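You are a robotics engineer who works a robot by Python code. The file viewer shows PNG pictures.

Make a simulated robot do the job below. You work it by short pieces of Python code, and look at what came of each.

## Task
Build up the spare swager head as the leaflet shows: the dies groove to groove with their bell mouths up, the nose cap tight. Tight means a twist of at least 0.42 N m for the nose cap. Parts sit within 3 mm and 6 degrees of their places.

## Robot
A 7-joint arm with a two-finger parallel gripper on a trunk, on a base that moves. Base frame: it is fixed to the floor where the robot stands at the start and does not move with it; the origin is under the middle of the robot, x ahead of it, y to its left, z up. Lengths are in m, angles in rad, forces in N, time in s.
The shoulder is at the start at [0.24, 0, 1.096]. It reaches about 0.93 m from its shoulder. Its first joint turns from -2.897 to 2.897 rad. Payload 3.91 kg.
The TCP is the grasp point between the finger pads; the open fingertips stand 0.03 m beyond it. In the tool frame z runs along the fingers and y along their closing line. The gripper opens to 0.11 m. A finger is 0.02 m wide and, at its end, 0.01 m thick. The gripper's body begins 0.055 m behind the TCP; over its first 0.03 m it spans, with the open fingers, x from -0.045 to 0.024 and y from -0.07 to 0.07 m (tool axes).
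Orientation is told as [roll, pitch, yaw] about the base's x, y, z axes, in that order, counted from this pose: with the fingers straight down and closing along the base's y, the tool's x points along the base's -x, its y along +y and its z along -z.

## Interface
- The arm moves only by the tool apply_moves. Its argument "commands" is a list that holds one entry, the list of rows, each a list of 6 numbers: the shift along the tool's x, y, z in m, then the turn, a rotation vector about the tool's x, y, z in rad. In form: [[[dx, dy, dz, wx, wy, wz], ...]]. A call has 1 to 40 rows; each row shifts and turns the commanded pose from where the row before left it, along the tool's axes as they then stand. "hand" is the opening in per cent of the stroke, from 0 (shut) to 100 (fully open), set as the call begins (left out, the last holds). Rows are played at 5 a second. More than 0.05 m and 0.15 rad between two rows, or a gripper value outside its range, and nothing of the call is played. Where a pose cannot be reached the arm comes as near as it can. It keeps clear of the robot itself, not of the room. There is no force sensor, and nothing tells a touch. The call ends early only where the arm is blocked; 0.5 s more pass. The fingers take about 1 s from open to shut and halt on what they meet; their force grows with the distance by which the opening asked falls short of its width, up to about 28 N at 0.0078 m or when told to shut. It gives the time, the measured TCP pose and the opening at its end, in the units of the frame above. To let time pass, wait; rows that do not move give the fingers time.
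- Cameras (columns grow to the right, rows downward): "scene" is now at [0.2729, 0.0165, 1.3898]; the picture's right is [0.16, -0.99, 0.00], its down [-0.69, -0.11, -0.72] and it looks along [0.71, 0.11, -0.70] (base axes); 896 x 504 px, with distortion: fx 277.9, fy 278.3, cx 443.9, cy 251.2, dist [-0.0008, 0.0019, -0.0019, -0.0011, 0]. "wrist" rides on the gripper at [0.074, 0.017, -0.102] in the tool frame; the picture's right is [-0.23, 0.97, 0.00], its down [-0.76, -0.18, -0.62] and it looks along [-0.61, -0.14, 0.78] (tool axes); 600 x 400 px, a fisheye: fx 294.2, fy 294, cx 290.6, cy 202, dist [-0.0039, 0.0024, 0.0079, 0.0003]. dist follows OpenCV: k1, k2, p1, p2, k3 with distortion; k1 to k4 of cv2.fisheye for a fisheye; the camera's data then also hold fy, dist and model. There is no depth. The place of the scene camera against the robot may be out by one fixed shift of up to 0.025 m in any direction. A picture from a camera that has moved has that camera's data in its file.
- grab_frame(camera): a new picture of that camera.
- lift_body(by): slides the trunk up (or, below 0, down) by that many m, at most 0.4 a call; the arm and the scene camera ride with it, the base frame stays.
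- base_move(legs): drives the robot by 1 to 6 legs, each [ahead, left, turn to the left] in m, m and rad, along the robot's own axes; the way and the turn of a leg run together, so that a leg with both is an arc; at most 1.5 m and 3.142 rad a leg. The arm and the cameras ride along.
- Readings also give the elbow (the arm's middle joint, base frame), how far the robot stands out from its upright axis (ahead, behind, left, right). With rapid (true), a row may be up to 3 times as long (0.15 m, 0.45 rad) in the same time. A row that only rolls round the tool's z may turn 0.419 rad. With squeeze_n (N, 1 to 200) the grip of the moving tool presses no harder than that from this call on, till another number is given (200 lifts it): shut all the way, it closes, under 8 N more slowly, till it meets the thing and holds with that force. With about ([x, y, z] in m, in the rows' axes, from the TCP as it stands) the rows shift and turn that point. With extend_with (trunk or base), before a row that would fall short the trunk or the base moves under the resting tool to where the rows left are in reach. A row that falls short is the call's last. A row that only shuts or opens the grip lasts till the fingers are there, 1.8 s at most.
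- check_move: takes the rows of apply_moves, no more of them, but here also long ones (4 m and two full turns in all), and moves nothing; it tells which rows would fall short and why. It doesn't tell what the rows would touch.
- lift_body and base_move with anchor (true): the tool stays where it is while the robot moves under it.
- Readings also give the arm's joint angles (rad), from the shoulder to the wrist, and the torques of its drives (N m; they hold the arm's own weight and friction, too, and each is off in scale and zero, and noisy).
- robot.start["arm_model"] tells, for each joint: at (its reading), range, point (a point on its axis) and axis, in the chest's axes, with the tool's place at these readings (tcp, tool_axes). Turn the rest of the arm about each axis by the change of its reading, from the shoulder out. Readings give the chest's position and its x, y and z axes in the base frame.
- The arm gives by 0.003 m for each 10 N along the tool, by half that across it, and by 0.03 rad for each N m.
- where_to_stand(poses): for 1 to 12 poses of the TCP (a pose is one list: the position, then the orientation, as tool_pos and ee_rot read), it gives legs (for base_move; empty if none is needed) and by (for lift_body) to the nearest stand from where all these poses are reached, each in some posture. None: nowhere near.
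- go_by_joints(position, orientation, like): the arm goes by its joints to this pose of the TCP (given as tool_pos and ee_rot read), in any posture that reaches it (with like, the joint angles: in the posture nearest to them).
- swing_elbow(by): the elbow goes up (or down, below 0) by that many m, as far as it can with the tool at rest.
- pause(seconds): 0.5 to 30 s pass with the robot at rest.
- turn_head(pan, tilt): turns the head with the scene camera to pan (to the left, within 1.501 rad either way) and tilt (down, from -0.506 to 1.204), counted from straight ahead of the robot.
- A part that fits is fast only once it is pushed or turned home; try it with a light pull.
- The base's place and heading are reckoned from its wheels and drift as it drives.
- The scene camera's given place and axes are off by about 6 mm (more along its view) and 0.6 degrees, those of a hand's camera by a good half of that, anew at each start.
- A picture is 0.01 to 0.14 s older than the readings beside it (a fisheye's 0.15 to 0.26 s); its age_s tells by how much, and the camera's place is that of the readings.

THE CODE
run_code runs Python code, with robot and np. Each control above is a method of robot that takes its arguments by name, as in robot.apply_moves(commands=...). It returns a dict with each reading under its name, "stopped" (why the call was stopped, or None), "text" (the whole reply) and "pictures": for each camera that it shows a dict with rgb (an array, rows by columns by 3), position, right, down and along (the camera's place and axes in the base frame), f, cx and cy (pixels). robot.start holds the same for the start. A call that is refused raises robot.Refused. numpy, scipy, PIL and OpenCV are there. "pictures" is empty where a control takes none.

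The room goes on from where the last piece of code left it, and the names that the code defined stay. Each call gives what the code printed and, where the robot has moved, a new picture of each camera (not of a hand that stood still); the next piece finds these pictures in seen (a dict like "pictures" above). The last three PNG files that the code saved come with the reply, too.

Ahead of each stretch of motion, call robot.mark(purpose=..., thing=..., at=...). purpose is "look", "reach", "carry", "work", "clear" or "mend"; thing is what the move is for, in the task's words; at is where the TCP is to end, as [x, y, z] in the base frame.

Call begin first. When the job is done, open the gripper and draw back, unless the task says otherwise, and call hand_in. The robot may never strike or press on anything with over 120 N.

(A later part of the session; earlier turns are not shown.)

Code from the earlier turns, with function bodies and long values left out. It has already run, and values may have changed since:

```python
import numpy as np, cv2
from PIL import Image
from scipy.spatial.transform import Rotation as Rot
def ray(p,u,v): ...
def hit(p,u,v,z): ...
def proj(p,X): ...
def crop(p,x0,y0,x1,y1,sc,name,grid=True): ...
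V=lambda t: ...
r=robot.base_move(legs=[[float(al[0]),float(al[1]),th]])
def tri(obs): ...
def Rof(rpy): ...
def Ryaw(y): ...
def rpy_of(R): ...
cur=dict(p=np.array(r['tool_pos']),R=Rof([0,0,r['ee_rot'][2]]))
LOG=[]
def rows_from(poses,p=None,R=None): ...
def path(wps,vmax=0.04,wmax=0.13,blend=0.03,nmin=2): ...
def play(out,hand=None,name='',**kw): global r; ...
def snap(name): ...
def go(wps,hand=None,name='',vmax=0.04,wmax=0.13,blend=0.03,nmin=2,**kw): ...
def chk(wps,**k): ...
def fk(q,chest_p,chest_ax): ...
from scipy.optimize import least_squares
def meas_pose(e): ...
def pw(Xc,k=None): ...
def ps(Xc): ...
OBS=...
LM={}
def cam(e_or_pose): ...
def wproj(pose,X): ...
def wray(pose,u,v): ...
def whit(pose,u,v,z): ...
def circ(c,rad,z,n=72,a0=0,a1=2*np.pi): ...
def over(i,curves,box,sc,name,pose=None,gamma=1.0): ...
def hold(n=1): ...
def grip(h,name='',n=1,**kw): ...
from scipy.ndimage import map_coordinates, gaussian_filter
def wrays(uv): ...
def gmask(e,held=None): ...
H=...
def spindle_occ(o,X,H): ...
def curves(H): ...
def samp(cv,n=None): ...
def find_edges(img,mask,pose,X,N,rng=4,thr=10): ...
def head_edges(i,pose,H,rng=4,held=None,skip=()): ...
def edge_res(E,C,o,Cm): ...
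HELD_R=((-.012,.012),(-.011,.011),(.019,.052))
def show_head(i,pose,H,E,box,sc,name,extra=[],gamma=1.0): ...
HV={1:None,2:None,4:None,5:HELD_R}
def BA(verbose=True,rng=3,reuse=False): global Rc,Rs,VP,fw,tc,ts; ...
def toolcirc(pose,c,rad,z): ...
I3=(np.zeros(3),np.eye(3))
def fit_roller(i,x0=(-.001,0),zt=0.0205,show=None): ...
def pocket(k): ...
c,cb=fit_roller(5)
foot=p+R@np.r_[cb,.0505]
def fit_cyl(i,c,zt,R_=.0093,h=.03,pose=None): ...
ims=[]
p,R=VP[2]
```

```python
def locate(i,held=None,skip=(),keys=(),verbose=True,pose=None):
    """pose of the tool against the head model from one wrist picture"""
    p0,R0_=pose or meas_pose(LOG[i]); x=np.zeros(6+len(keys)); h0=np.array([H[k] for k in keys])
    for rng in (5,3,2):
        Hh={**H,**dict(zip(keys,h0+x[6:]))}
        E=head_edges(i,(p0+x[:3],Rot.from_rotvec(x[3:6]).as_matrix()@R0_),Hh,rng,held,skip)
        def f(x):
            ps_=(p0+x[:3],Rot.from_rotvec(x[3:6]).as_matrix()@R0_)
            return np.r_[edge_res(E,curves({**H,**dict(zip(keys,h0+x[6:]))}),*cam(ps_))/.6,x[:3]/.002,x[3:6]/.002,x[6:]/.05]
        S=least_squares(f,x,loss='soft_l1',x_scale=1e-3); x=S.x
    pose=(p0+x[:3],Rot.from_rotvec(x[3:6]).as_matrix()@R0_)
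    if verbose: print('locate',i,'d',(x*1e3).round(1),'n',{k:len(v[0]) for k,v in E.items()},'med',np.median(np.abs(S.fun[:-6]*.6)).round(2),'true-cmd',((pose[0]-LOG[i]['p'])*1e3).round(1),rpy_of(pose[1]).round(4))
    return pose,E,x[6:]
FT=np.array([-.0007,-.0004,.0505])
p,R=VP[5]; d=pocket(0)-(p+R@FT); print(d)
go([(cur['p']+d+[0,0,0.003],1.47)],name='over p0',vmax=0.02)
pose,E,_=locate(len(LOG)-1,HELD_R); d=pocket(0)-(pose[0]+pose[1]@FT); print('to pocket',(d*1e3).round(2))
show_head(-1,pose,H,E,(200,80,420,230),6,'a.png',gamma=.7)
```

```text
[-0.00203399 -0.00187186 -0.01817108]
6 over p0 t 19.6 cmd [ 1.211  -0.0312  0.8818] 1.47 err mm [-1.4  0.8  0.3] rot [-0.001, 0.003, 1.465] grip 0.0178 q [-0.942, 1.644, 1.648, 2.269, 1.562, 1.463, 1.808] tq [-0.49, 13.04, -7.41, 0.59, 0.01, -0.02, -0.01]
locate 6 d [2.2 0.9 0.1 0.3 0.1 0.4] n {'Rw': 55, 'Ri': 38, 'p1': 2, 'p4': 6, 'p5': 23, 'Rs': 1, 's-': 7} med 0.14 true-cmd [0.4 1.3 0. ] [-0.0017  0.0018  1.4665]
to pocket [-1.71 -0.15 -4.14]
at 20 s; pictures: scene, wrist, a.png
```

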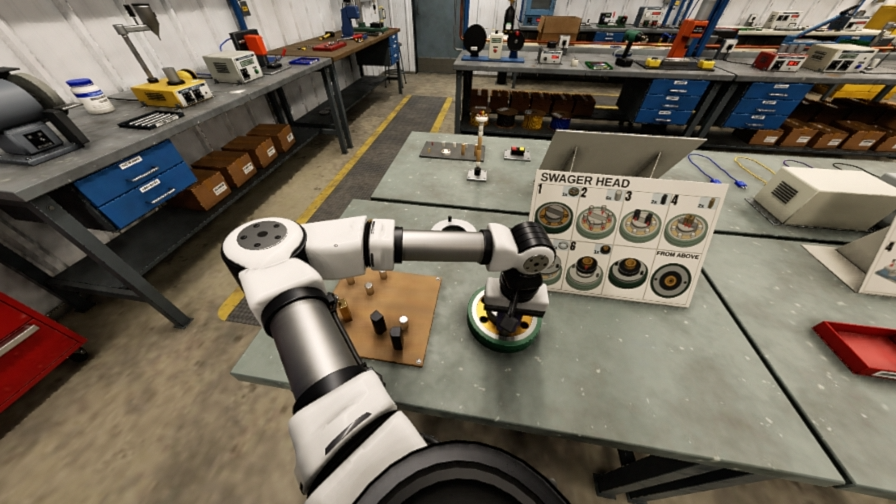

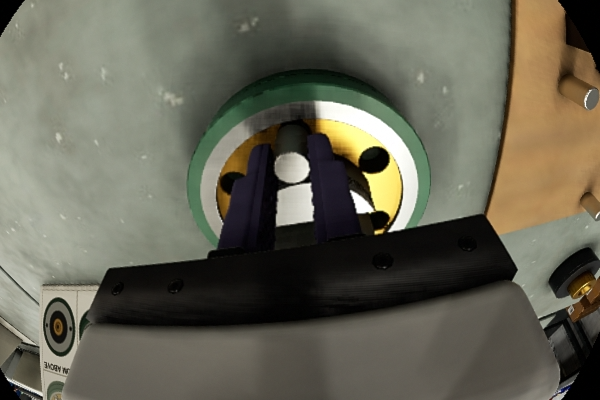

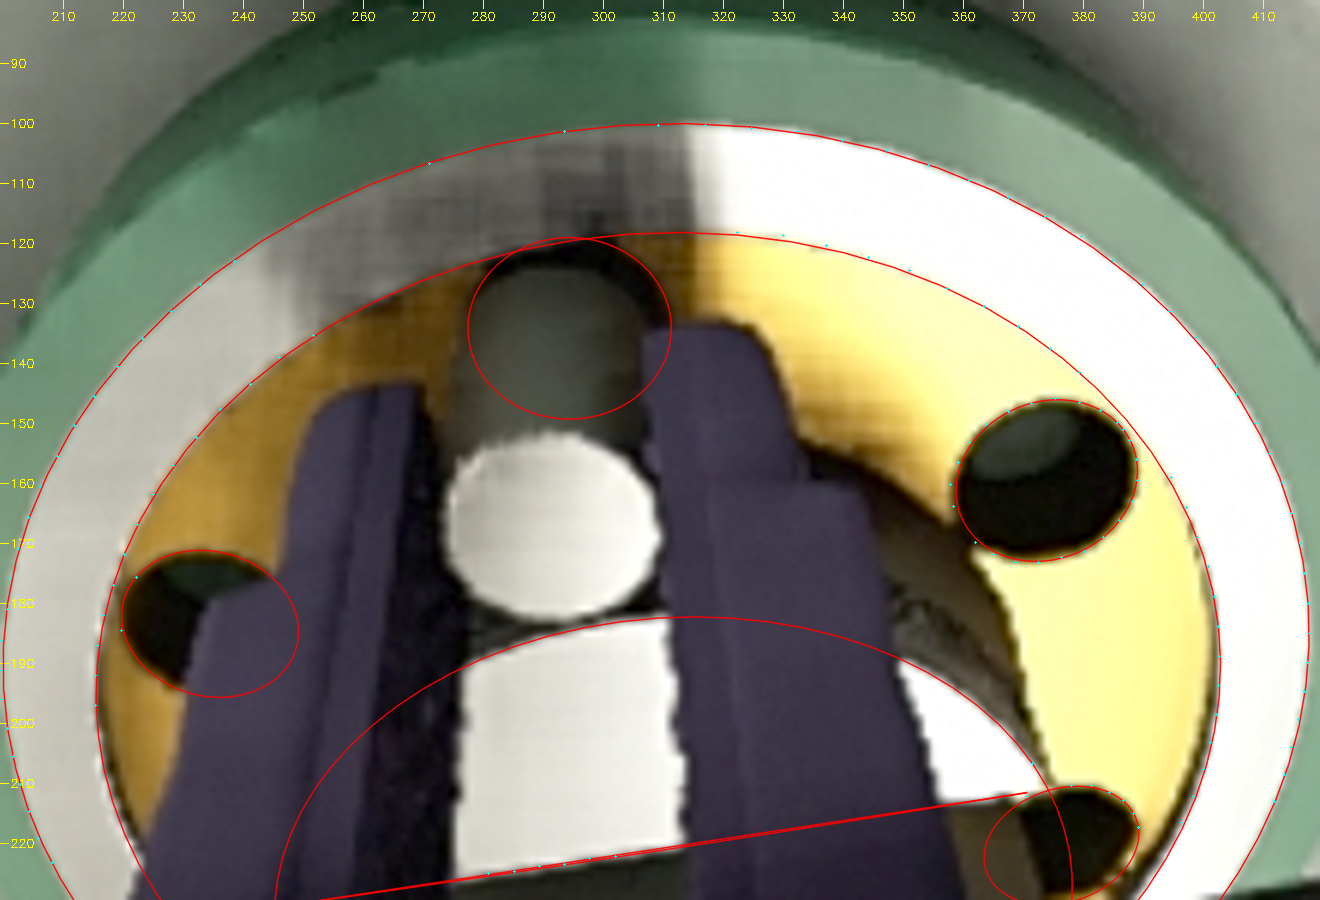

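```python
def scene_shift(i,j=1):
    a=cv2.cvtColor(LOG[j]['s']['rgb'],cv2.COLOR_RGB2GRAY); b=cv2.cvtColor(LOG[i]['s']['rgb'],cv2.COLOR_RGB2GRAY); out=[]
    for (x0,y0,x1,y1) in [(460,10,700,110),(20,20,250,130),(600,170,730,300),(740,160,890,240)]:
        W=np.eye(2,3,dtype=np.float32); _,W=cv2.findTransformECC(a[y0:y1,x0:x1],b[y0:y1,x0:x1],W,cv2.MOTION_TRANSLATION); out.append(W[:,2].round(2).tolist())
    return out
for i in range(len(LOG)): print(i,scene_shift(i),LOG[i]['r']['robot x, y, heading'],LOG[i]['r']['chest position'],LOG[i]['r']['head pan, tilt'], LOG[i]['r']['trunk travel left (down, up)'])
HV[6]=HELD_R; VP[6]=pose; BA(True,2)
for v in VP: print(v,((VP[v][0]-LOG[v]['p'])*1e3).round(1),rpy_of(VP[v][1]).round(4))
print((pocket(0)-(VP[6][0]+VP[6][1]@FT))*1e3)
```

```text
0 [[0.03999999910593033, -0.07999999821186066], [0.07999999821186066, 0.2800000011920929], [-0.27000001072883606, 0.3199999928474426], [-0.05000000074505806, 0.17000000178813934]] [1.0722, -0.6192, 1.458] [1.0892, -0.4801, 1.0963] [0.159, 0.77] [-0.611, 0.071]
1 [[-0.0, 0.0], [0.0, 0.0], [0.0, 0.0], [0.0, 0.0]] [1.0719, -0.6193, 1.456] [1.0885, -0.4814, 1.0944] [0.159, 0.77] [-0.611, 0.071]
2 [[-0.05999999865889549, 0.05000000074505806], [0.009999999776482582, 0.05999999865889549], [-0.03999999910593033, 0.029999999329447746], [-0.10999999940395355, 0.0]] [1.0719, -0.6193, 1.456] [1.0885, -0.4815, 1.0944] [0.159, 0.77] [-0.611, 0.071]
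3 [[-0.03999999910593033, 0.03999999910593033], [0.029999999329447746, 0.03999999910593033], [-0.03999999910593033, 0.029999999329447746], [-0.12999999523162842, 0.009999999776482582]] [1.0719, -0.6193, 1.456] [1.0885, -0.4815, 1.0944] [0.159, 0.77] [-0.611, 0.071]
4 [[-0.07000000029802322, 0.10000000149011612], [0.03999999910593033, 0.07999999821186066], [-0.09000000357627869, 0.029999999329447746], [-0.1599999964237213, 0.07000000029802322]] [1.0719, -0.6193, 1.456] [1.0885, -0.4815, 1.0944] [0.159, 0.77] [-0.611, 0.071]
5 [[-0.1899999976158142, 0.8100000023841858], [0.8299999833106995, 1.3799999952316284], [-1.3799999952316284, 1.8899999856948853], [-1.75, 1.6699999570846558]] [1.0719, -0.6193, 1.456] [1.0884, -0.4799, 1.1016] [0.159, 0.77] [-0.611, 0.071]
6 [[-0.20000000298023224, 0.7599999904632568], [0.8199999928474426, 1.350000023841858], [-1.3899999856948853, 1.8799999952316284], [-1.7100000381469727, 1.659999966621399]] [1.0719, -0.6193, 1.456] [1.0884, -0.4798, 1.1015] [0.159, 0.77] [-0.616, 0.067]
0 rms 0.14 {}
1 rms 0.15 {}
1 edges 341 0.12 dpose [-0.8 -3.  -0.1 -0.4  0.7 -1.8]
2 rms 0.11 {}
2 edges 115 0.19 dpose [ 1.2  0.1  1.6  0.1 -1.3  0.3]
5 rms 0.1 {}
5 edges 158 0.17 dpose [-0.4 -0.1 -1.1  0.1 -0.1  0.5]
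6 edges 132 0.14 dpose [ 1.4  0.6  0.1  0.2 -0.1  0. ]
scene 0.18
hand-eye [-0.1 -0.7  0.1  5.1 -3.5 -8.3] sd [0.4 0.3 0.8 1.5 1.6 2.3] scene [  3.6  -4.7 -14.5   1.6  -5.4   3.7] fw 0.0096 -0.0
{'cx': (1.2155, 0.7), 'cy': (0.0225, 0.7), 'zt': (0.832, 1.1), 'Rw': (0.0748, 0.2), 'Ri': (0.0641, 0.2), 'zc': (0.8276, 1.1), 'Rp': (0.0528, 0.2), 'rp': (0.0099, 0.1), 'ph': (-1.6856, 2.9), 'Rs': (0.0403, 0.2), 'zs': (0.86, 1.1), 'sw': (0.0133, 0.1), 'sa': (-0.1185, 4.9)}
fl [0.8035 0.1653 0.8051] [1.6 1.6 2. ]
nl [ 0.7779 -0.065   0.8051] [1.2 1.2 2. ]
nr [ 1.0279 -0.0935  0.8051] [1. 1. 2.]
r1 [ 0.9855 -0.012   0.8352] [0.6 0.6 1.2]
r2 [0.9736 0.0989 0.8352] [0.7 0.8 1.2]
r3 [0.8834 0.082  0.8353] [0.8 0.8 1.2]
r4 [0.8245 0.112  0.8353] [1.  1.  1.2]
r5 [0.81   0.0399 0.8352] [0.9 0.9 1.2]
r6 [0.9074 0.1353 0.8352] [0.8 0.9 1.2]
0 [-1.2  0.8  0.4] [1.2000e-03 5.0000e-04 1.4576e+00]
1 [-1.7 -2.  -0.5] [-3.0000e-04  2.3000e-03  1.5641e+00]
2 [-0.2 -0.6  1.9] [-0.0039 -0.0037  1.4661]
5 [-2.   0.8 -1.1] [-9.0000e-04  1.2000e-03  1.4666e+00]
6 [-0.3  1.   0.1] [-0.0019  0.0019  1.4661]
[-1.75223288 -0.22485651 -3.8035528 ]
at 20 s; pictures: none, as the robot has not moved
```

```python
go([(cur['p']+[-0.0017,-0.0002,-0.0025],1.47)],name='mouth p0',vmax=0.02)
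pose,E,_=locate(len(LOG)-1,HELD_R); d=pocket(0)-(pose[0]+pose[1]@FT); print('to pocket',(d*1e3).round(2))
show_head(-1,pose,H,E,(240,100,350,200),10,'a.png',gamma=.6)
```

```text
7 mouth p0 t 20.4 cmd [ 1.2093 -0.0314  0.8793] 1.47 err mm [-0.4  0.3  1.8] rot [-0.001, 0.001, 1.465] grip 0.0178 q [-0.946, 1.644, 1.651, 2.274, 1.567, 1.461, 1.806] tq [0.04, 12.86, -7.77, 0.27, -0.25, 0.12, -0.02]
locate 7 d [ 1.4 -0.  -1.3 -0.6 -0.2  0.7] n {'Rw': 51, 'Ri': 36, 'p1': 2, 'p4': 5, 'p5': 23, 'Rs': 1, 's-': 6} med 0.16 true-cmd [ 0.6 -0.   0.5] [-1.2000e-03  1.0000e-03  1.4673e+00]
to pocket [-0.94  0.93 -1.79]
at 20 s; pictures: scene, wrist, a.png
```

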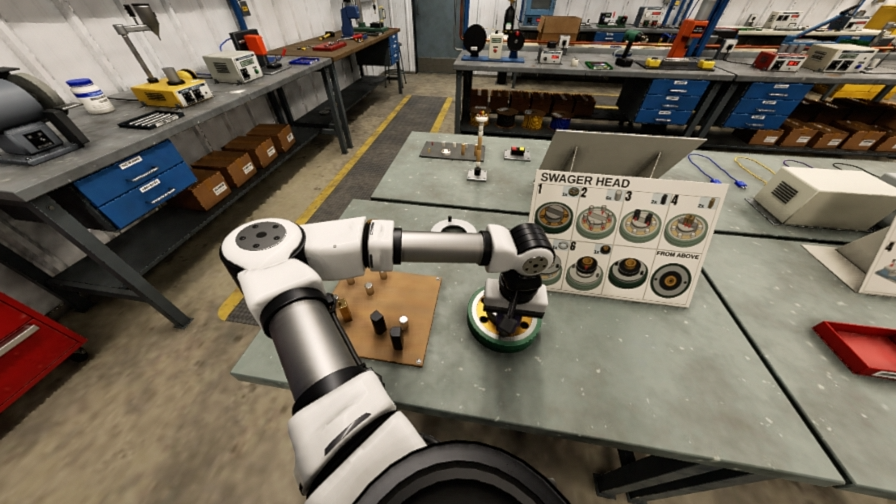

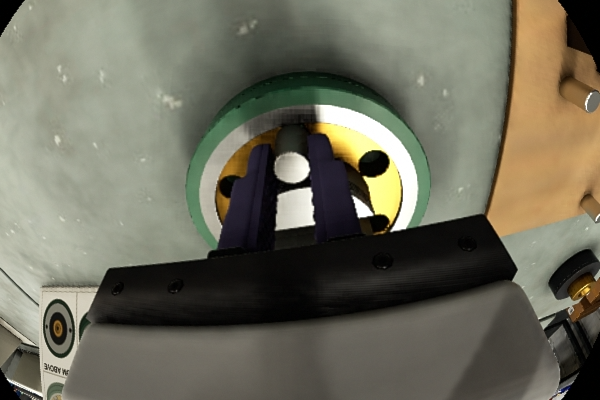

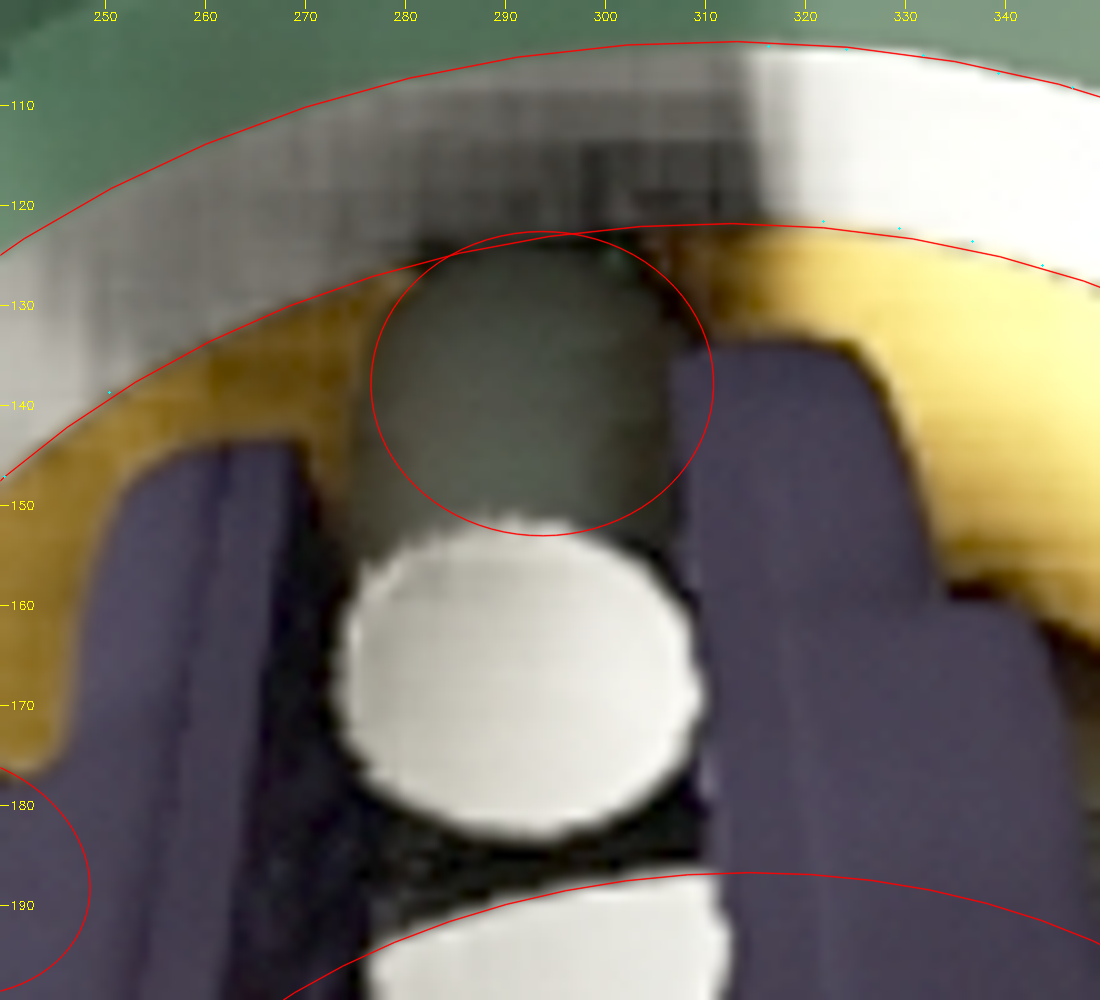

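```python
go([(cur['p']+[-0.0007,0.0006,-0.001],1.47),(cur['p']+[-0.0007,0.0006,-0.008],1.47)],name='enter p0',vmax=0.006,blend=0.001)
pose,E,_=locate(len(LOG)-1,HELD_R); d=pocket(0)-(pose[0]+pose[1]@FT); print('to pocket',(d*1e3).round(2)); fit_roller(len(LOG)-1)
show_head(-1,pose,H,E,(240,100,350,200),10,'a.png',gamma=.6)
```

```text
8 enter p0 t 21.4 cmd [ 1.2086 -0.0308  0.8713] 1.47 err mm [0.1 0.5 7.4] rot [0.001, 0.001, 1.465] grip 0.0178 q [-0.946, 1.642, 1.658, 2.271, 1.571, 1.459, 1.81] tq [0.38, 9.94, -1.93, 0.27, 0.01, -0.05, -0.01]
locate 8 d [-0.  -0.5 -1.6 -0.2 -0.5  1.1] n {'Rw': 54, 'Ri': 38, 'p1': 4, 'p4': 3, 'p5': 20, 'Rs': 3, 's-': 3} med 0.12 true-cmd [-0.7 -0.4  5.8] [6.0000e-04 1.0000e-03 1.4672e+00]
to pocket [1.14 0.71 0.96]
roller top [-1.72 -0.73] r 8.83 foot [ 0.18 -0.78] 21
at 21 s; pictures: scene, wrist, a.png
```

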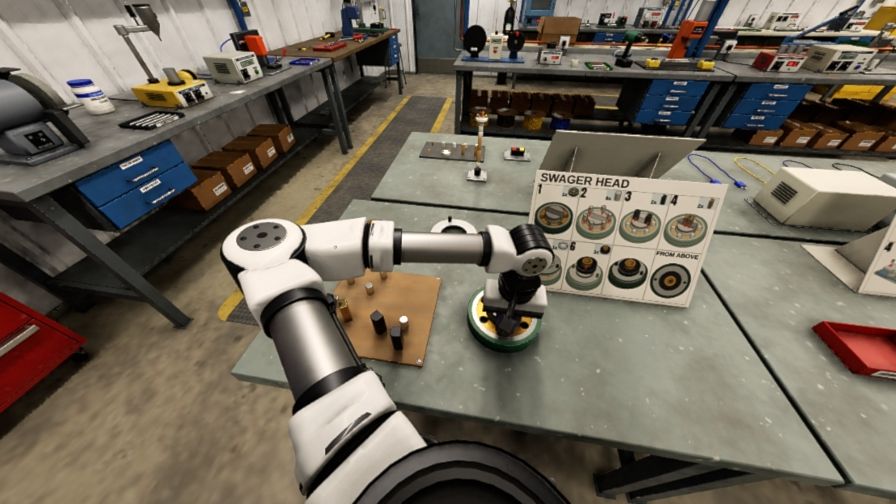

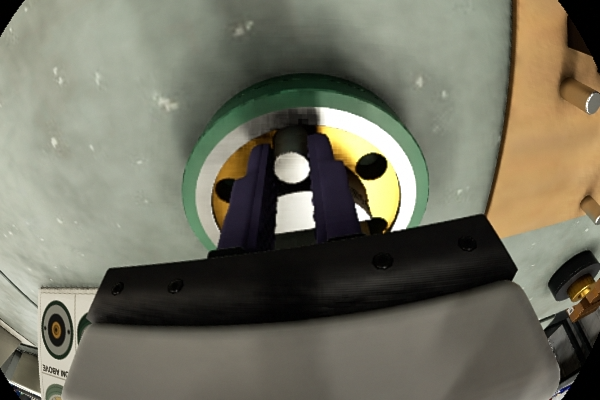

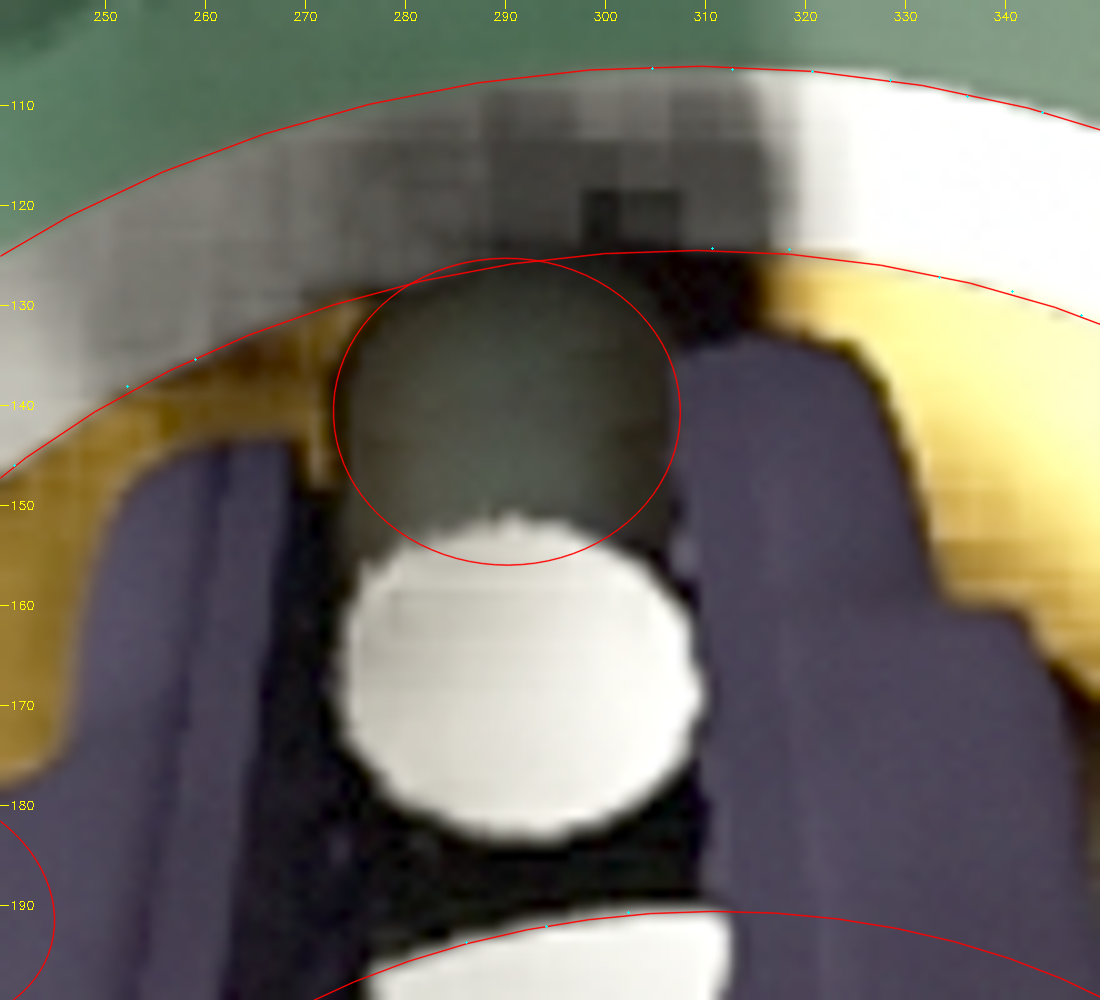

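```python
robot.mark(purpose="mend", thing="first roller", at=[1.21,-0.03,0.865])
go([(cur['p']+[0,0,0.0035],1.47),(cur['p']+[0.0013,0.0008,0.0035],1.47)],name='slide p0',vmax=0.004,blend=0.001)
pose,E,_=locate(len(LOG)-1,HELD_R); d=pocket(0)-(pose[0]+pose[1]@FT); print('to pocket',(d*1e3).round(2)); fit_roller(len(LOG)-1)
show_head(-1,pose,H,E,(240,100,350,200),10,'a.png',gamma=.6)
```

```text
9 slide p0 t 22.3 cmd [ 1.2099 -0.03    0.8748] 1.47 err mm [-1.  -0.   3.7] rot [0.001, 0.003, 1.465] grip 0.0178 q [-0.944, 1.642, 1.656, 2.269, 1.567, 1.461, 1.81] tq [0.69, 11.63, -5.79, -0.59, 0.36, -0.6, -0.02]
locate 9 d [-0.4 -0.  -1.8  0.1 -0.   0.5] n {'Rw': 55, 'Ri': 35, 'p1': 5, 'p4': 3, 'p5': 20, 'Rs': 3, 's-': 3} med 0.13 true-cmd [-1.9 -0.8  2.1] [6.0000e-04 3.9000e-03 1.4661e+00]
to pocket [1.07 0.42 1.2 ]
roller top [-2.   -0.72] r 8.76 foot [-0.98 -0.  ] 21
at 22 s; pictures: scene, wrist, a.png
```

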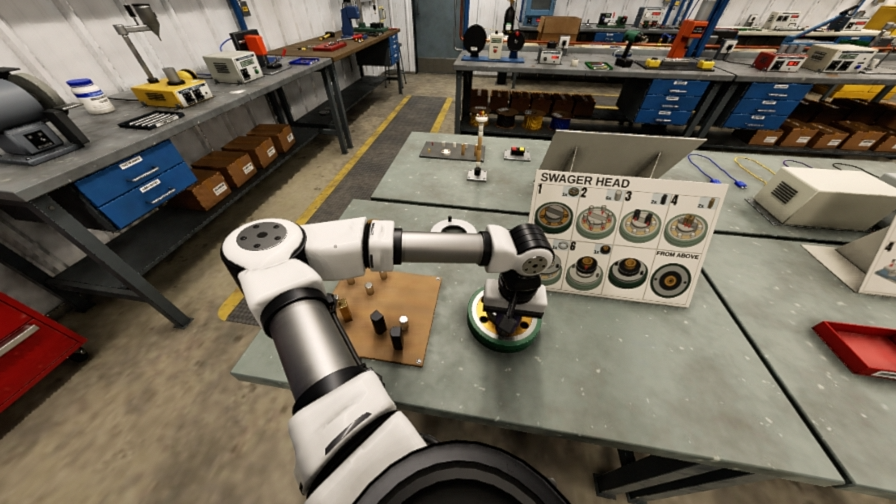

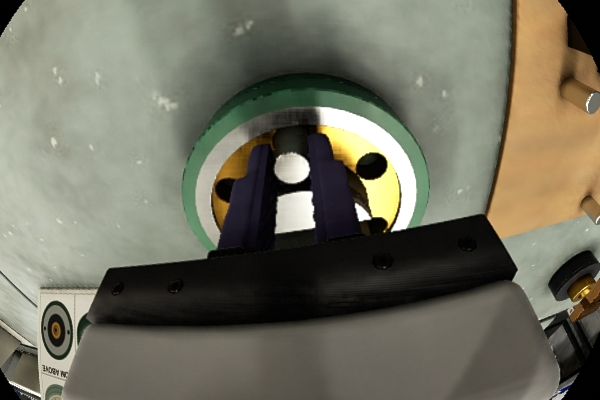

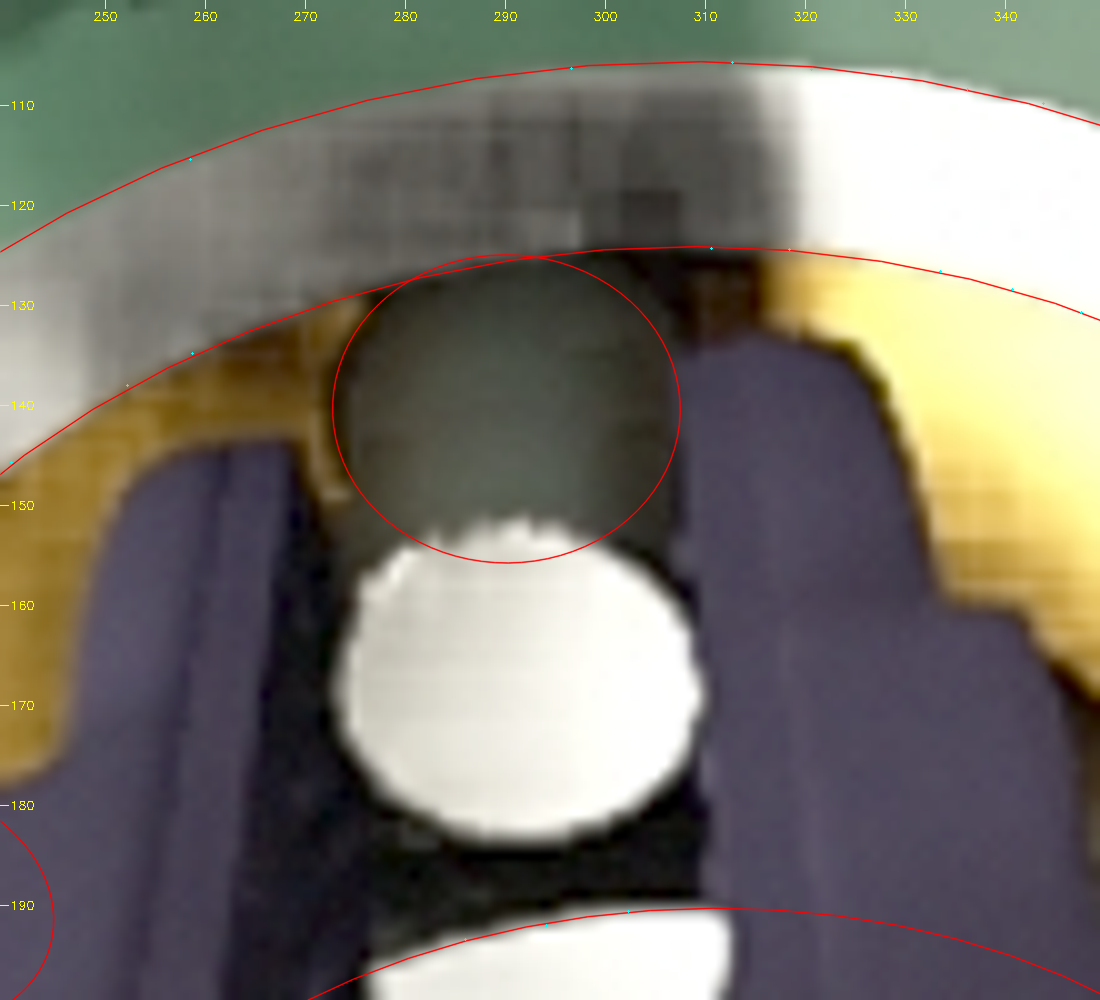

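```python
go([(cur['p']+[0.0014,0.0006,0.0],1.47)],name='slide p0 b',vmax=0.004,blend=0.001)
pose,E,_=locate(len(LOG)-1,HELD_R); d=pocket(0)-(pose[0]+pose[1]@FT); print('to pocket',(d*1e3).round(2)); fit_roller(len(LOG)-1)
show_head(-1,pose,H,E,(240,100,350,200),10,'a.png',gamma=.6)
```

```text
10 slide p0 b t 23.1 cmd [ 1.2113 -0.0294  0.8748] 1.47 err mm [-1.7  0.5  0.7] rot [-0.001, 0.003, 1.465] grip 0.0178 q [-0.937, 1.639, 1.663, 2.265, 1.576, 1.456, 1.808] tq [0.58, 12.52, -7.8, 0.16, 0.0, -0.14, -0.1]
locate 10 d [-0.2 -0.2 -1.6 -0.1  0.2  0.8] n {'Rw': 51, 'Ri': 37, 'p1': 3, 'p4': 3, 'p5': 24, 'Rs': 3, 's-': 1} med 0.16 true-cmd [-1.4 -0.2 -0.7] [-1.100e-03  2.700e-03  1.466e+00]
to pocket [-0.97 -0.85  3.98]
roller top [-1.99 -0.75] r 8.75 foot [-0.03 -1.16] 18
at 23 s; pictures: scene, wrist, a.png
```

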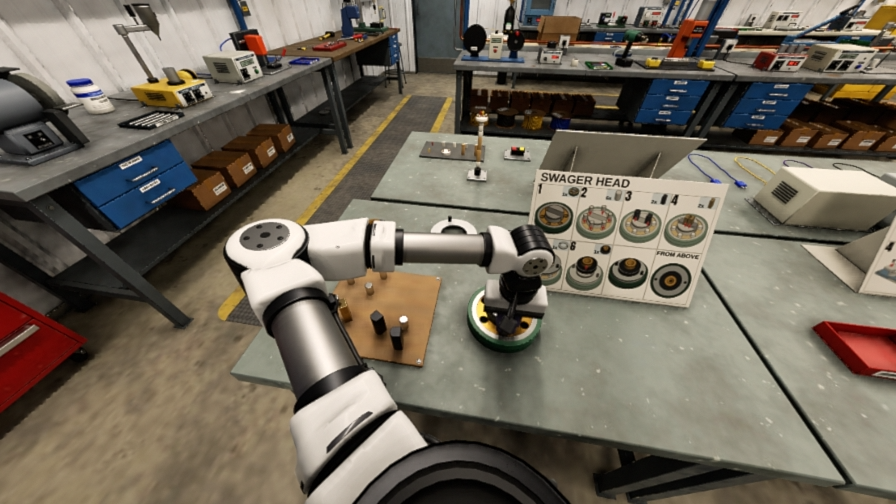

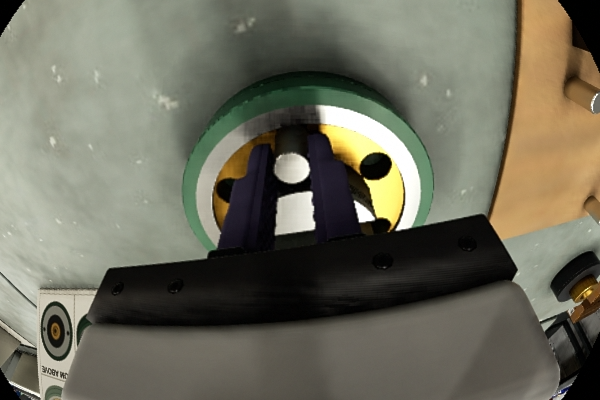

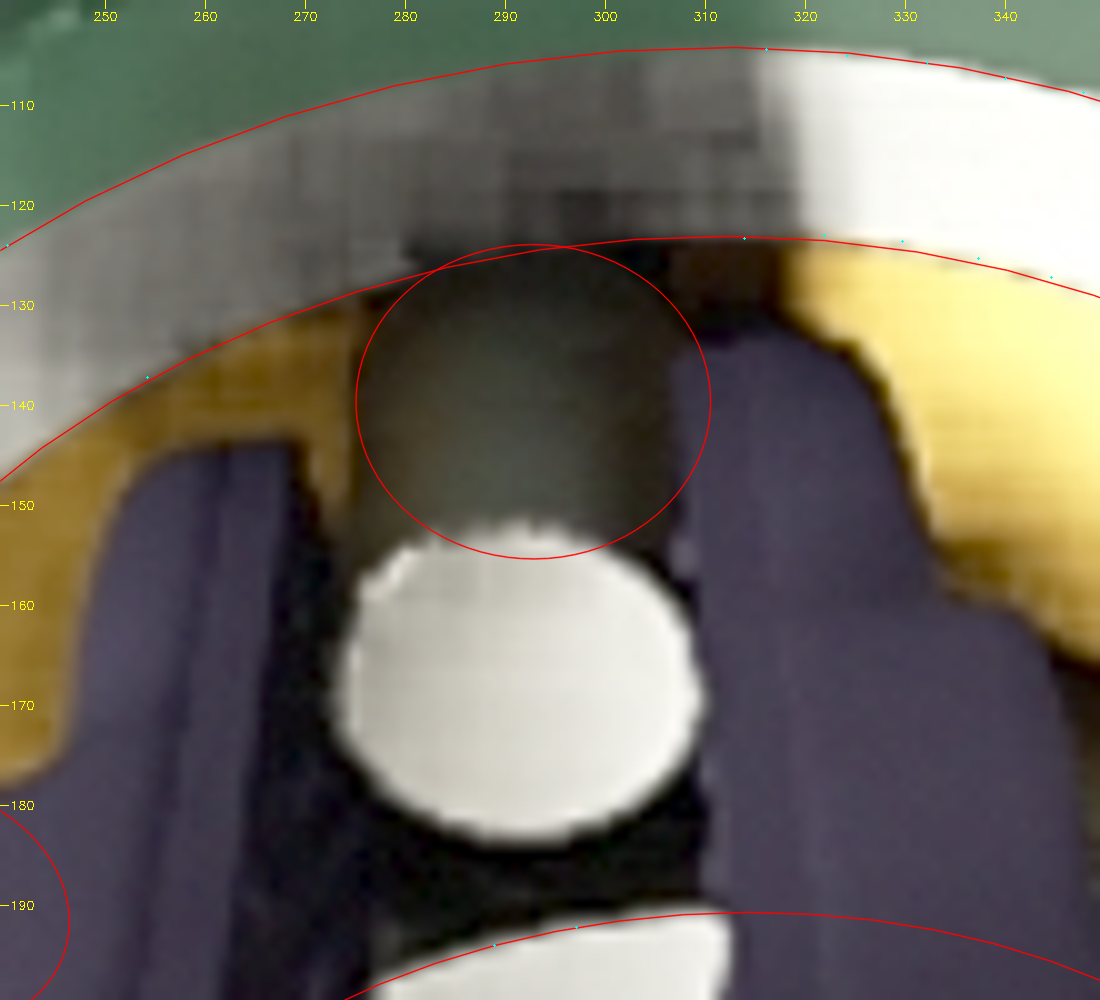

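```python
robot.mark(purpose="carry", thing="first roller", at=[1.21,-0.03,0.865])
go([(np.r_[cur['p'][:2]+[-0.0005,-0.0004],0.8645],1.47)],name='down p0',vmax=0.01)
pose,E,_=locate(len(LOG)-1,HELD_R); d=pocket(0)-(pose[0]+pose[1]@FT); print('to pocket',(d*1e3).round(2))
if abs(r['tool_pos'][2]-cur['p'][2])<0.003:
    robot.mark(purpose="clear", thing="first roller", at=[1.21,-0.03,0.92])
    grip(30,'open p0')
    pose,E,_=locate(len(LOG)-1,HELD_R)
show_head(-1,pose,H,E,(220,100,370,220),8,'a.png',gamma=.6)
```

```text
11 down p0 t 24.2 cmd [ 1.2108 -0.0298  0.8645] 1.47 err mm [-1.   0.2  0.2] rot [-0.001, -0.001, 1.465] grip 0.0178 q [-0.937, 1.627, 1.689, 2.265, 1.606, 1.442, 1.805] tq [0.46, 12.52, -7.55, 1.13, -0.52, -0.04, 0.06]
locate 11 d [-0.  -0.3 -0.4 -0.6 -0.4  0.8] n {'Rw': 48, 'Ri': 32, 'p1': 2, 'p5': 22, 'Rs': 2} med 0.15 true-cmd [-1.   0.1  0.3] [-1.3000e-03 -5.0000e-04  1.4661e+00]
to pocket [-0.91 -0.9  13.31]
12 open p0 t 25.0 cmd [ 1.2108 -0.0298  0.8645] 1.47 err mm [-0.9  1.6  0.1] rot [-0.004, -0.008, 1.466] grip 0.0314 q [-0.939, 1.628, 1.689, 2.265, 1.611, 1.438, 1.805] tq [-0.7, 12.68, -6.52, 2.52, -1.37, 0.58, -0.02]
locate 12 d [ 0.2  0.5 -1.6 -0.1  0.3  1.2] n {'Rw': 51, 'Ri': 18, 'p5': 14, 'Rs': 7} med 0.14 true-cmd [-0.8  1.8 -1.4] [-0.0032 -0.0082  1.4679]
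at 25 s; pictures: scene, wrist, a.png
```

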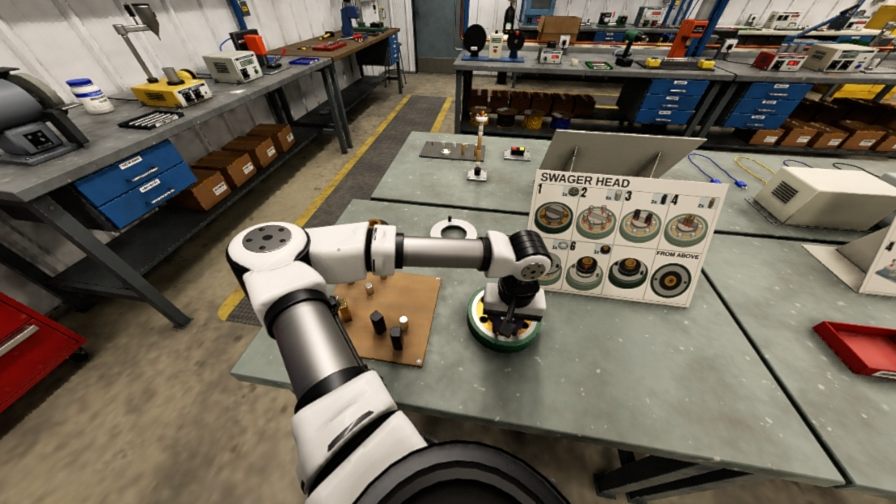

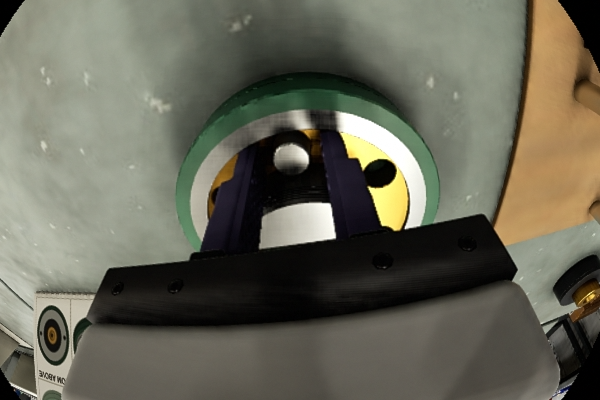

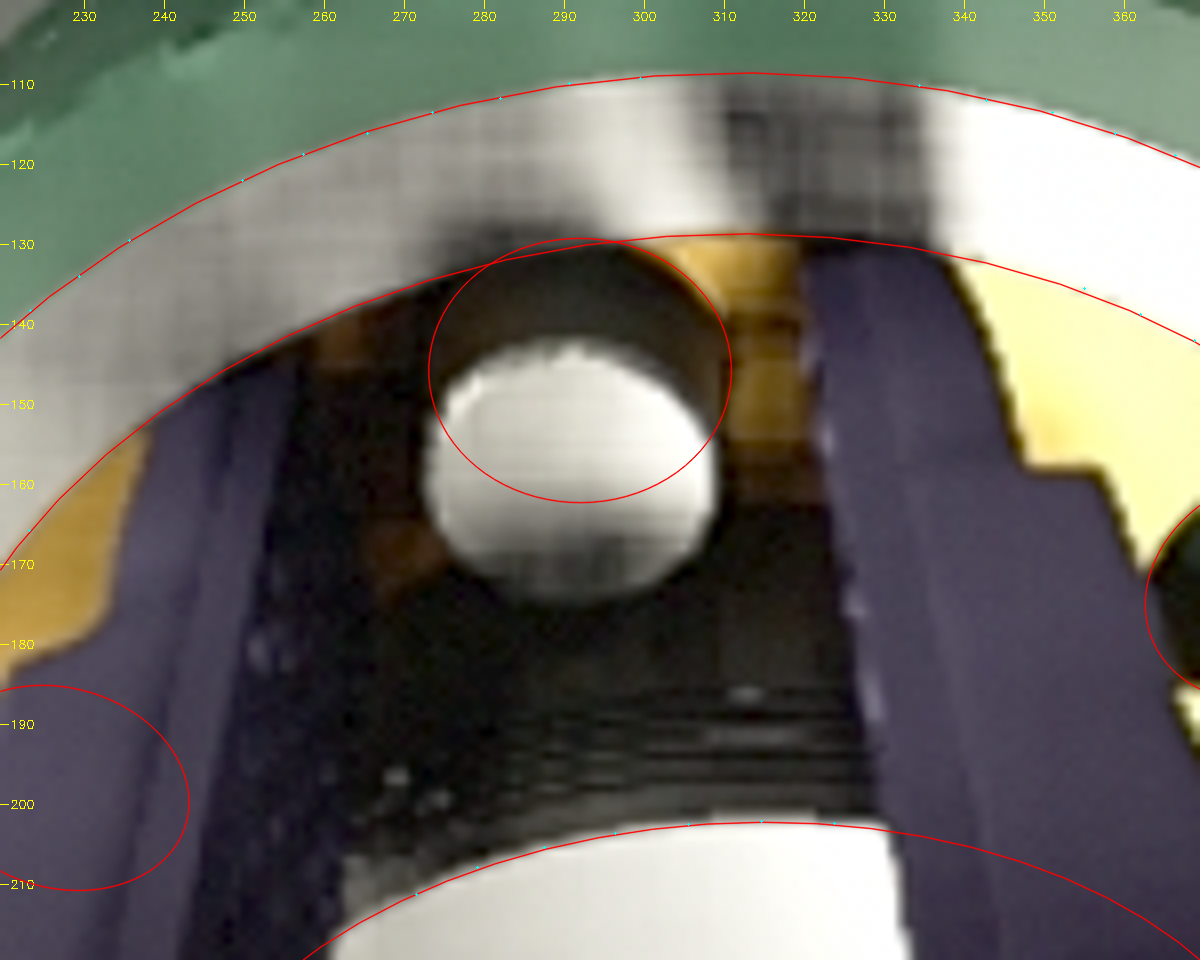

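```python
o,d=wray(pose,290.7,158.7); t_=((pocket(0)[:2]-o[:2])@d[:2])/(d[:2]@d[:2]); print('roller top',o+t_*d)
for i in (7,8,10,11): HV[i]=HELD_R
def pyaw(k,inward=False):
    y=H['ph']+k*np.pi/3+(0 if inward else np.pi); return float((y+0.5)%(2*np.pi)-0.5)
print([round(pyaw(k),2) for k in range(6)])
g=LM['r6']; y=pyaw(1)
wp=[(np.r_[cur['p'][:2],0.935],1.47),([g[0]+.01,g[1]-.005,0.925],y),([g[0],g[1],0.856],y)]
print(chk(wp))
robot.mark(purpose="reach", thing="second roller", at=[float(g[0]),float(g[1]),0.856])
go(wp,hand=30,name='at r6',blend=0.035)
i=len(LOG)-1
over(i,[circ(LM[k],.009,LM[k][2]) for k in ['r1','r3','r4','r5','r6']]+[LM['fl'][None]],(150,0,600,260),3,'a.png')
```

```text
roller top [ 1.20998751 -0.03009567  0.84037701]
[1.46, 2.5, 3.55, 4.6, 5.64, 0.41]
every row is in reach
13 at r6 t 28.2 cmd [0.9074 0.1353 0.856 ] 2.503 err mm [-2.2  0.7  2.3] rot [0.003, 0.001, 2.498] grip 0.0328 q [-1.265, 1.599, 1.693, 1.592, 1.548, 1.45, 1.773] tq [-0.43, 17.4, -9.22, 0.12, -0.01, -0.03, 0.0]
at 28 s; pictures: scene, wrist, a.png
```

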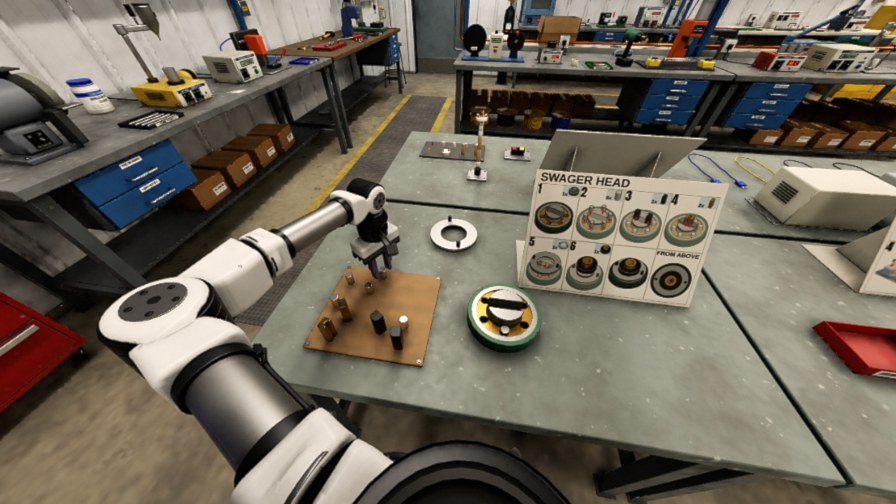

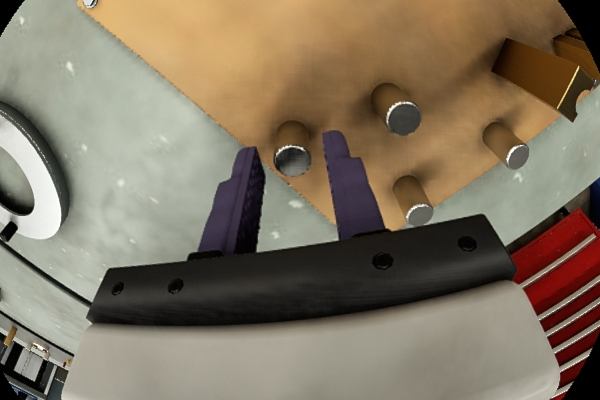

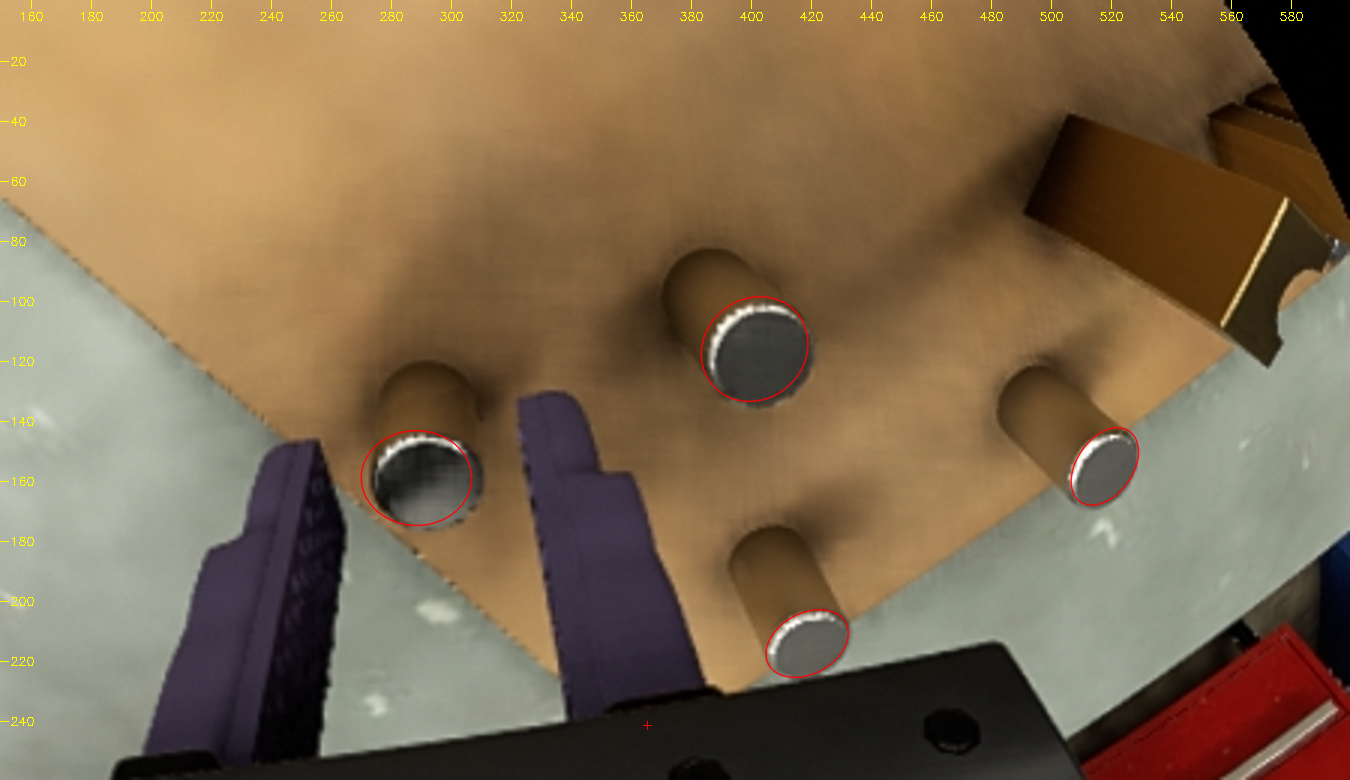

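```python
def tiles(i,pts,half=24,sc=8,name='a.png',gamma=.8,curves_=[],pose=None):
    ims=[]
    for u,v in pts:
        x0=int(np.clip(u-half,0,600-2*half)); y0=int(np.clip(v-half,0,400-2*half)); over(i,curves_,(x0,y0,x0+2*half,y0+2*half),sc,'/tmp/t.png',gamma=gamma,pose=pose); ims.append(np.array(Image.open('/tmp/t.png')))
    Image.fromarray(np.hstack(ims)).save(name)
OBS[13]=dict(r6=(292.7,160.3),r3=(403.3,118),r4=(419,214.5),r5=(518,155.3))
BA(False,3); BA(True,2)
p,R=VP[13]; print('r6 in tool',R.T@(LM['r6']-p))
tiles(13,list(OBS[13].values()),curves_=[circ(LM[k],.0086,LM[k][2]) for k in OBS[13]],pose=VP[13])
```

```text
0 rms 0.12 {}
1 rms 0.2 {}
1 edges 341 0.12 dpose [-1.3 -3.1  0.3 -0.4  0.  -2.1]
2 rms 0.19 {}
2 edges 114 0.18 dpose [ 0.6  0.1  1.9 -0.1 -2.  -0. ]
5 rms 0.14 {}
5 edges 160 0.15 dpose [-0.6  0.  -0.6  0.3 -0.1  0.4]
6 edges 132 0.13 dpose [ 1.2  0.8  0.6  0.5  0.1 -0.1]
7 edges 126 0.12 dpose [ 1.2  0.1 -0.7 -0.3 -0.   0.1]
8 edges 126 0.09 dpose [-0.3 -0.3 -1.  -0.1 -0.1  0.3]
10 edges 125 0.13 dpose [-0.4  0.  -1.1  0.   0.3  0.4]
11 edges 107 0.1 dpose [-0.2 -0.1  0.1 -0.2 -0.   0.3]
13 rms 0.31 {}
scene 0.17
hand-eye [  0.1  -0.8  -0.1   5.2  -3.6 -10.2] sd [0.4 0.3 0.8 1.1 1.4 1.8] scene [  3.1  -5.  -13.8   2.   -6.4   5. ] fw 0.0096 -0.0
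{'cx': (1.2152, 0.4), 'cy': (0.0227, 0.5), 'zt': (0.8325, 1.0), 'Rw': (0.0748, 0.2), 'Ri': (0.0642, 0.2), 'zc': (0.8283, 1.0), 'Rp': (0.0528, 0.1), 'rp': (0.0101, 0.0), 'ph': (-1.6846, 2.3), 'Rs': (0.0403, 0.1), 'zs': (0.8606, 0.9), 'sw': (0.0134, 0.1), 'sa': (-0.1169, 4.3)}
fl [0.8028 0.1649 0.8056] [1.5 1.5 1.9]
nl [ 0.7777 -0.0655  0.8056] [1.1 1.1 1.9]
nr [ 1.0277 -0.0936  0.8056] [0.9 0.9 1.9]
r1 [ 0.9851 -0.0122  0.8357] [0.5 0.5 1. ]
r2 [0.973  0.0987 0.8357] [0.6 0.6 1.1]
r3 [0.8828 0.0817 0.8357] [0.7 0.6 1.1]
r4 [0.824  0.1117 0.8357] [0.8 0.7 1.1]
r5 [0.8098 0.0393 0.8357] [0.8 0.7 1. ]
r6 [0.9066 0.1349 0.8357] [0.7 0.7 1.1]
r6 in tool [0.00086113 0.00020703 0.02341696]
at 28 s; pictures: t.png, a.png
```

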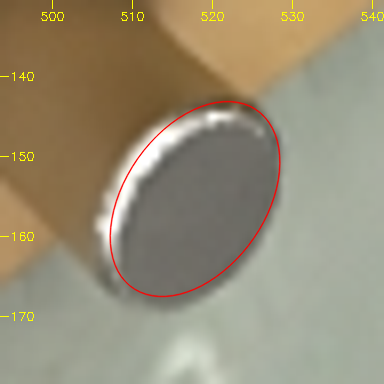

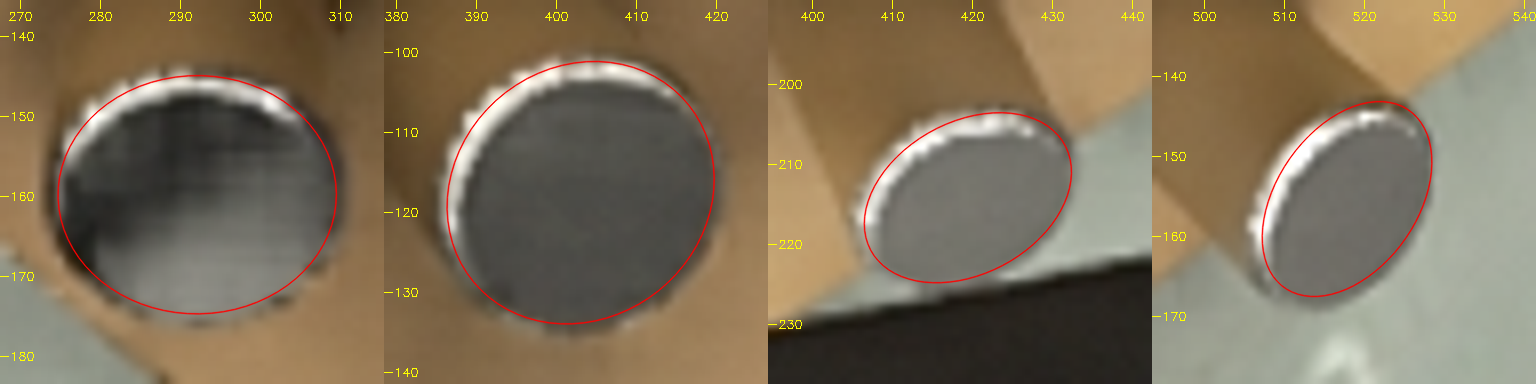

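```python
grip(0,'grip r6')
ZT=0.0232; k=1; y=pyaw(k)
FT=np.array([.0009,0,ZT+.03])
def tcp_for(foot,y,FT): return np.array(foot)-Ryaw(y)@FT
robot.mark(purpose="carry", thing="second roller", at=[float(x) for x in tcp_for(pocket(k)-[0,0,.013],y,FT)])
tgt=tcp_for(np.r_[pocket(k)[:2],0.868],y,FT)
go([(np.r_[cur['p'][:2],0.935],y),(tgt+[-0.02,0.008,0.016],y),(tgt,y)],name='above p1',blend=0.035)
i=len(LOG)-1; c,cb=fit_roller(i,(0.001,0),ZT)
HELD_R=((-.012,.013),(-.011,.011),(.019,.055))
pose,E,_=locate(i,HELD_R,skip=('p0',)); d=pocket(k)-(pose[0]+pose[1]@np.r_[cb,ZT+.03]); print('to pocket',(d*1e3).round(2))
show_head(-1,pose,H,E,(190,40,420,230),6,'a.png',gamma=.7,extra=[toolcirc(pose,cb,.0095,ZT+.029),toolcirc(pose,c,.0087,ZT)])
```

```text
14 grip r6 t 29.2 cmd [0.9074 0.1353 0.856 ] 2.503 err mm [-1.9  0.6  2.5] rot [0.003, -0.001, 2.498] grip 0.0174 q [-1.265, 1.599, 1.693, 1.593, 1.548, 1.45, 1.773] tq [-0.32, 17.77, -9.19, 0.27, -0.02, 0.01, -0.03]
15 above p1 t 32.5 cmd [ 1.2569 -0.0082  0.9212] 2.504 err mm [-1.6 -1.5  0. ] rot [0.002, -0.002, 2.501] grip 0.0174 q [-0.796, 1.744, 1.593, 2.15, 1.436, 1.461, 0.752] tq [-0.17, 13.19, -8.67, -0.57, 0.02, -0.02, -0.06]
roller top [-1.61 -0.72] r 8.65 foot [ 0.09 -0.39] 24
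locate 15 d [-0.1  1.4 -0.1 -0.3  5.4 -1.4] n {'Rw': 62, 'Ri': 52, 'p1': 12, 'p2': 14, 'p5': 12, 'Rs': 4, 's+': 9} med 0.18 true-cmd [-1.8 -0.2 -0.1] [ 0.0064 -0.0051  2.4996]
to pocket [  2.64  -0.46 -39.68]
at 33 s; pictures: scene, wrist, a.png
```

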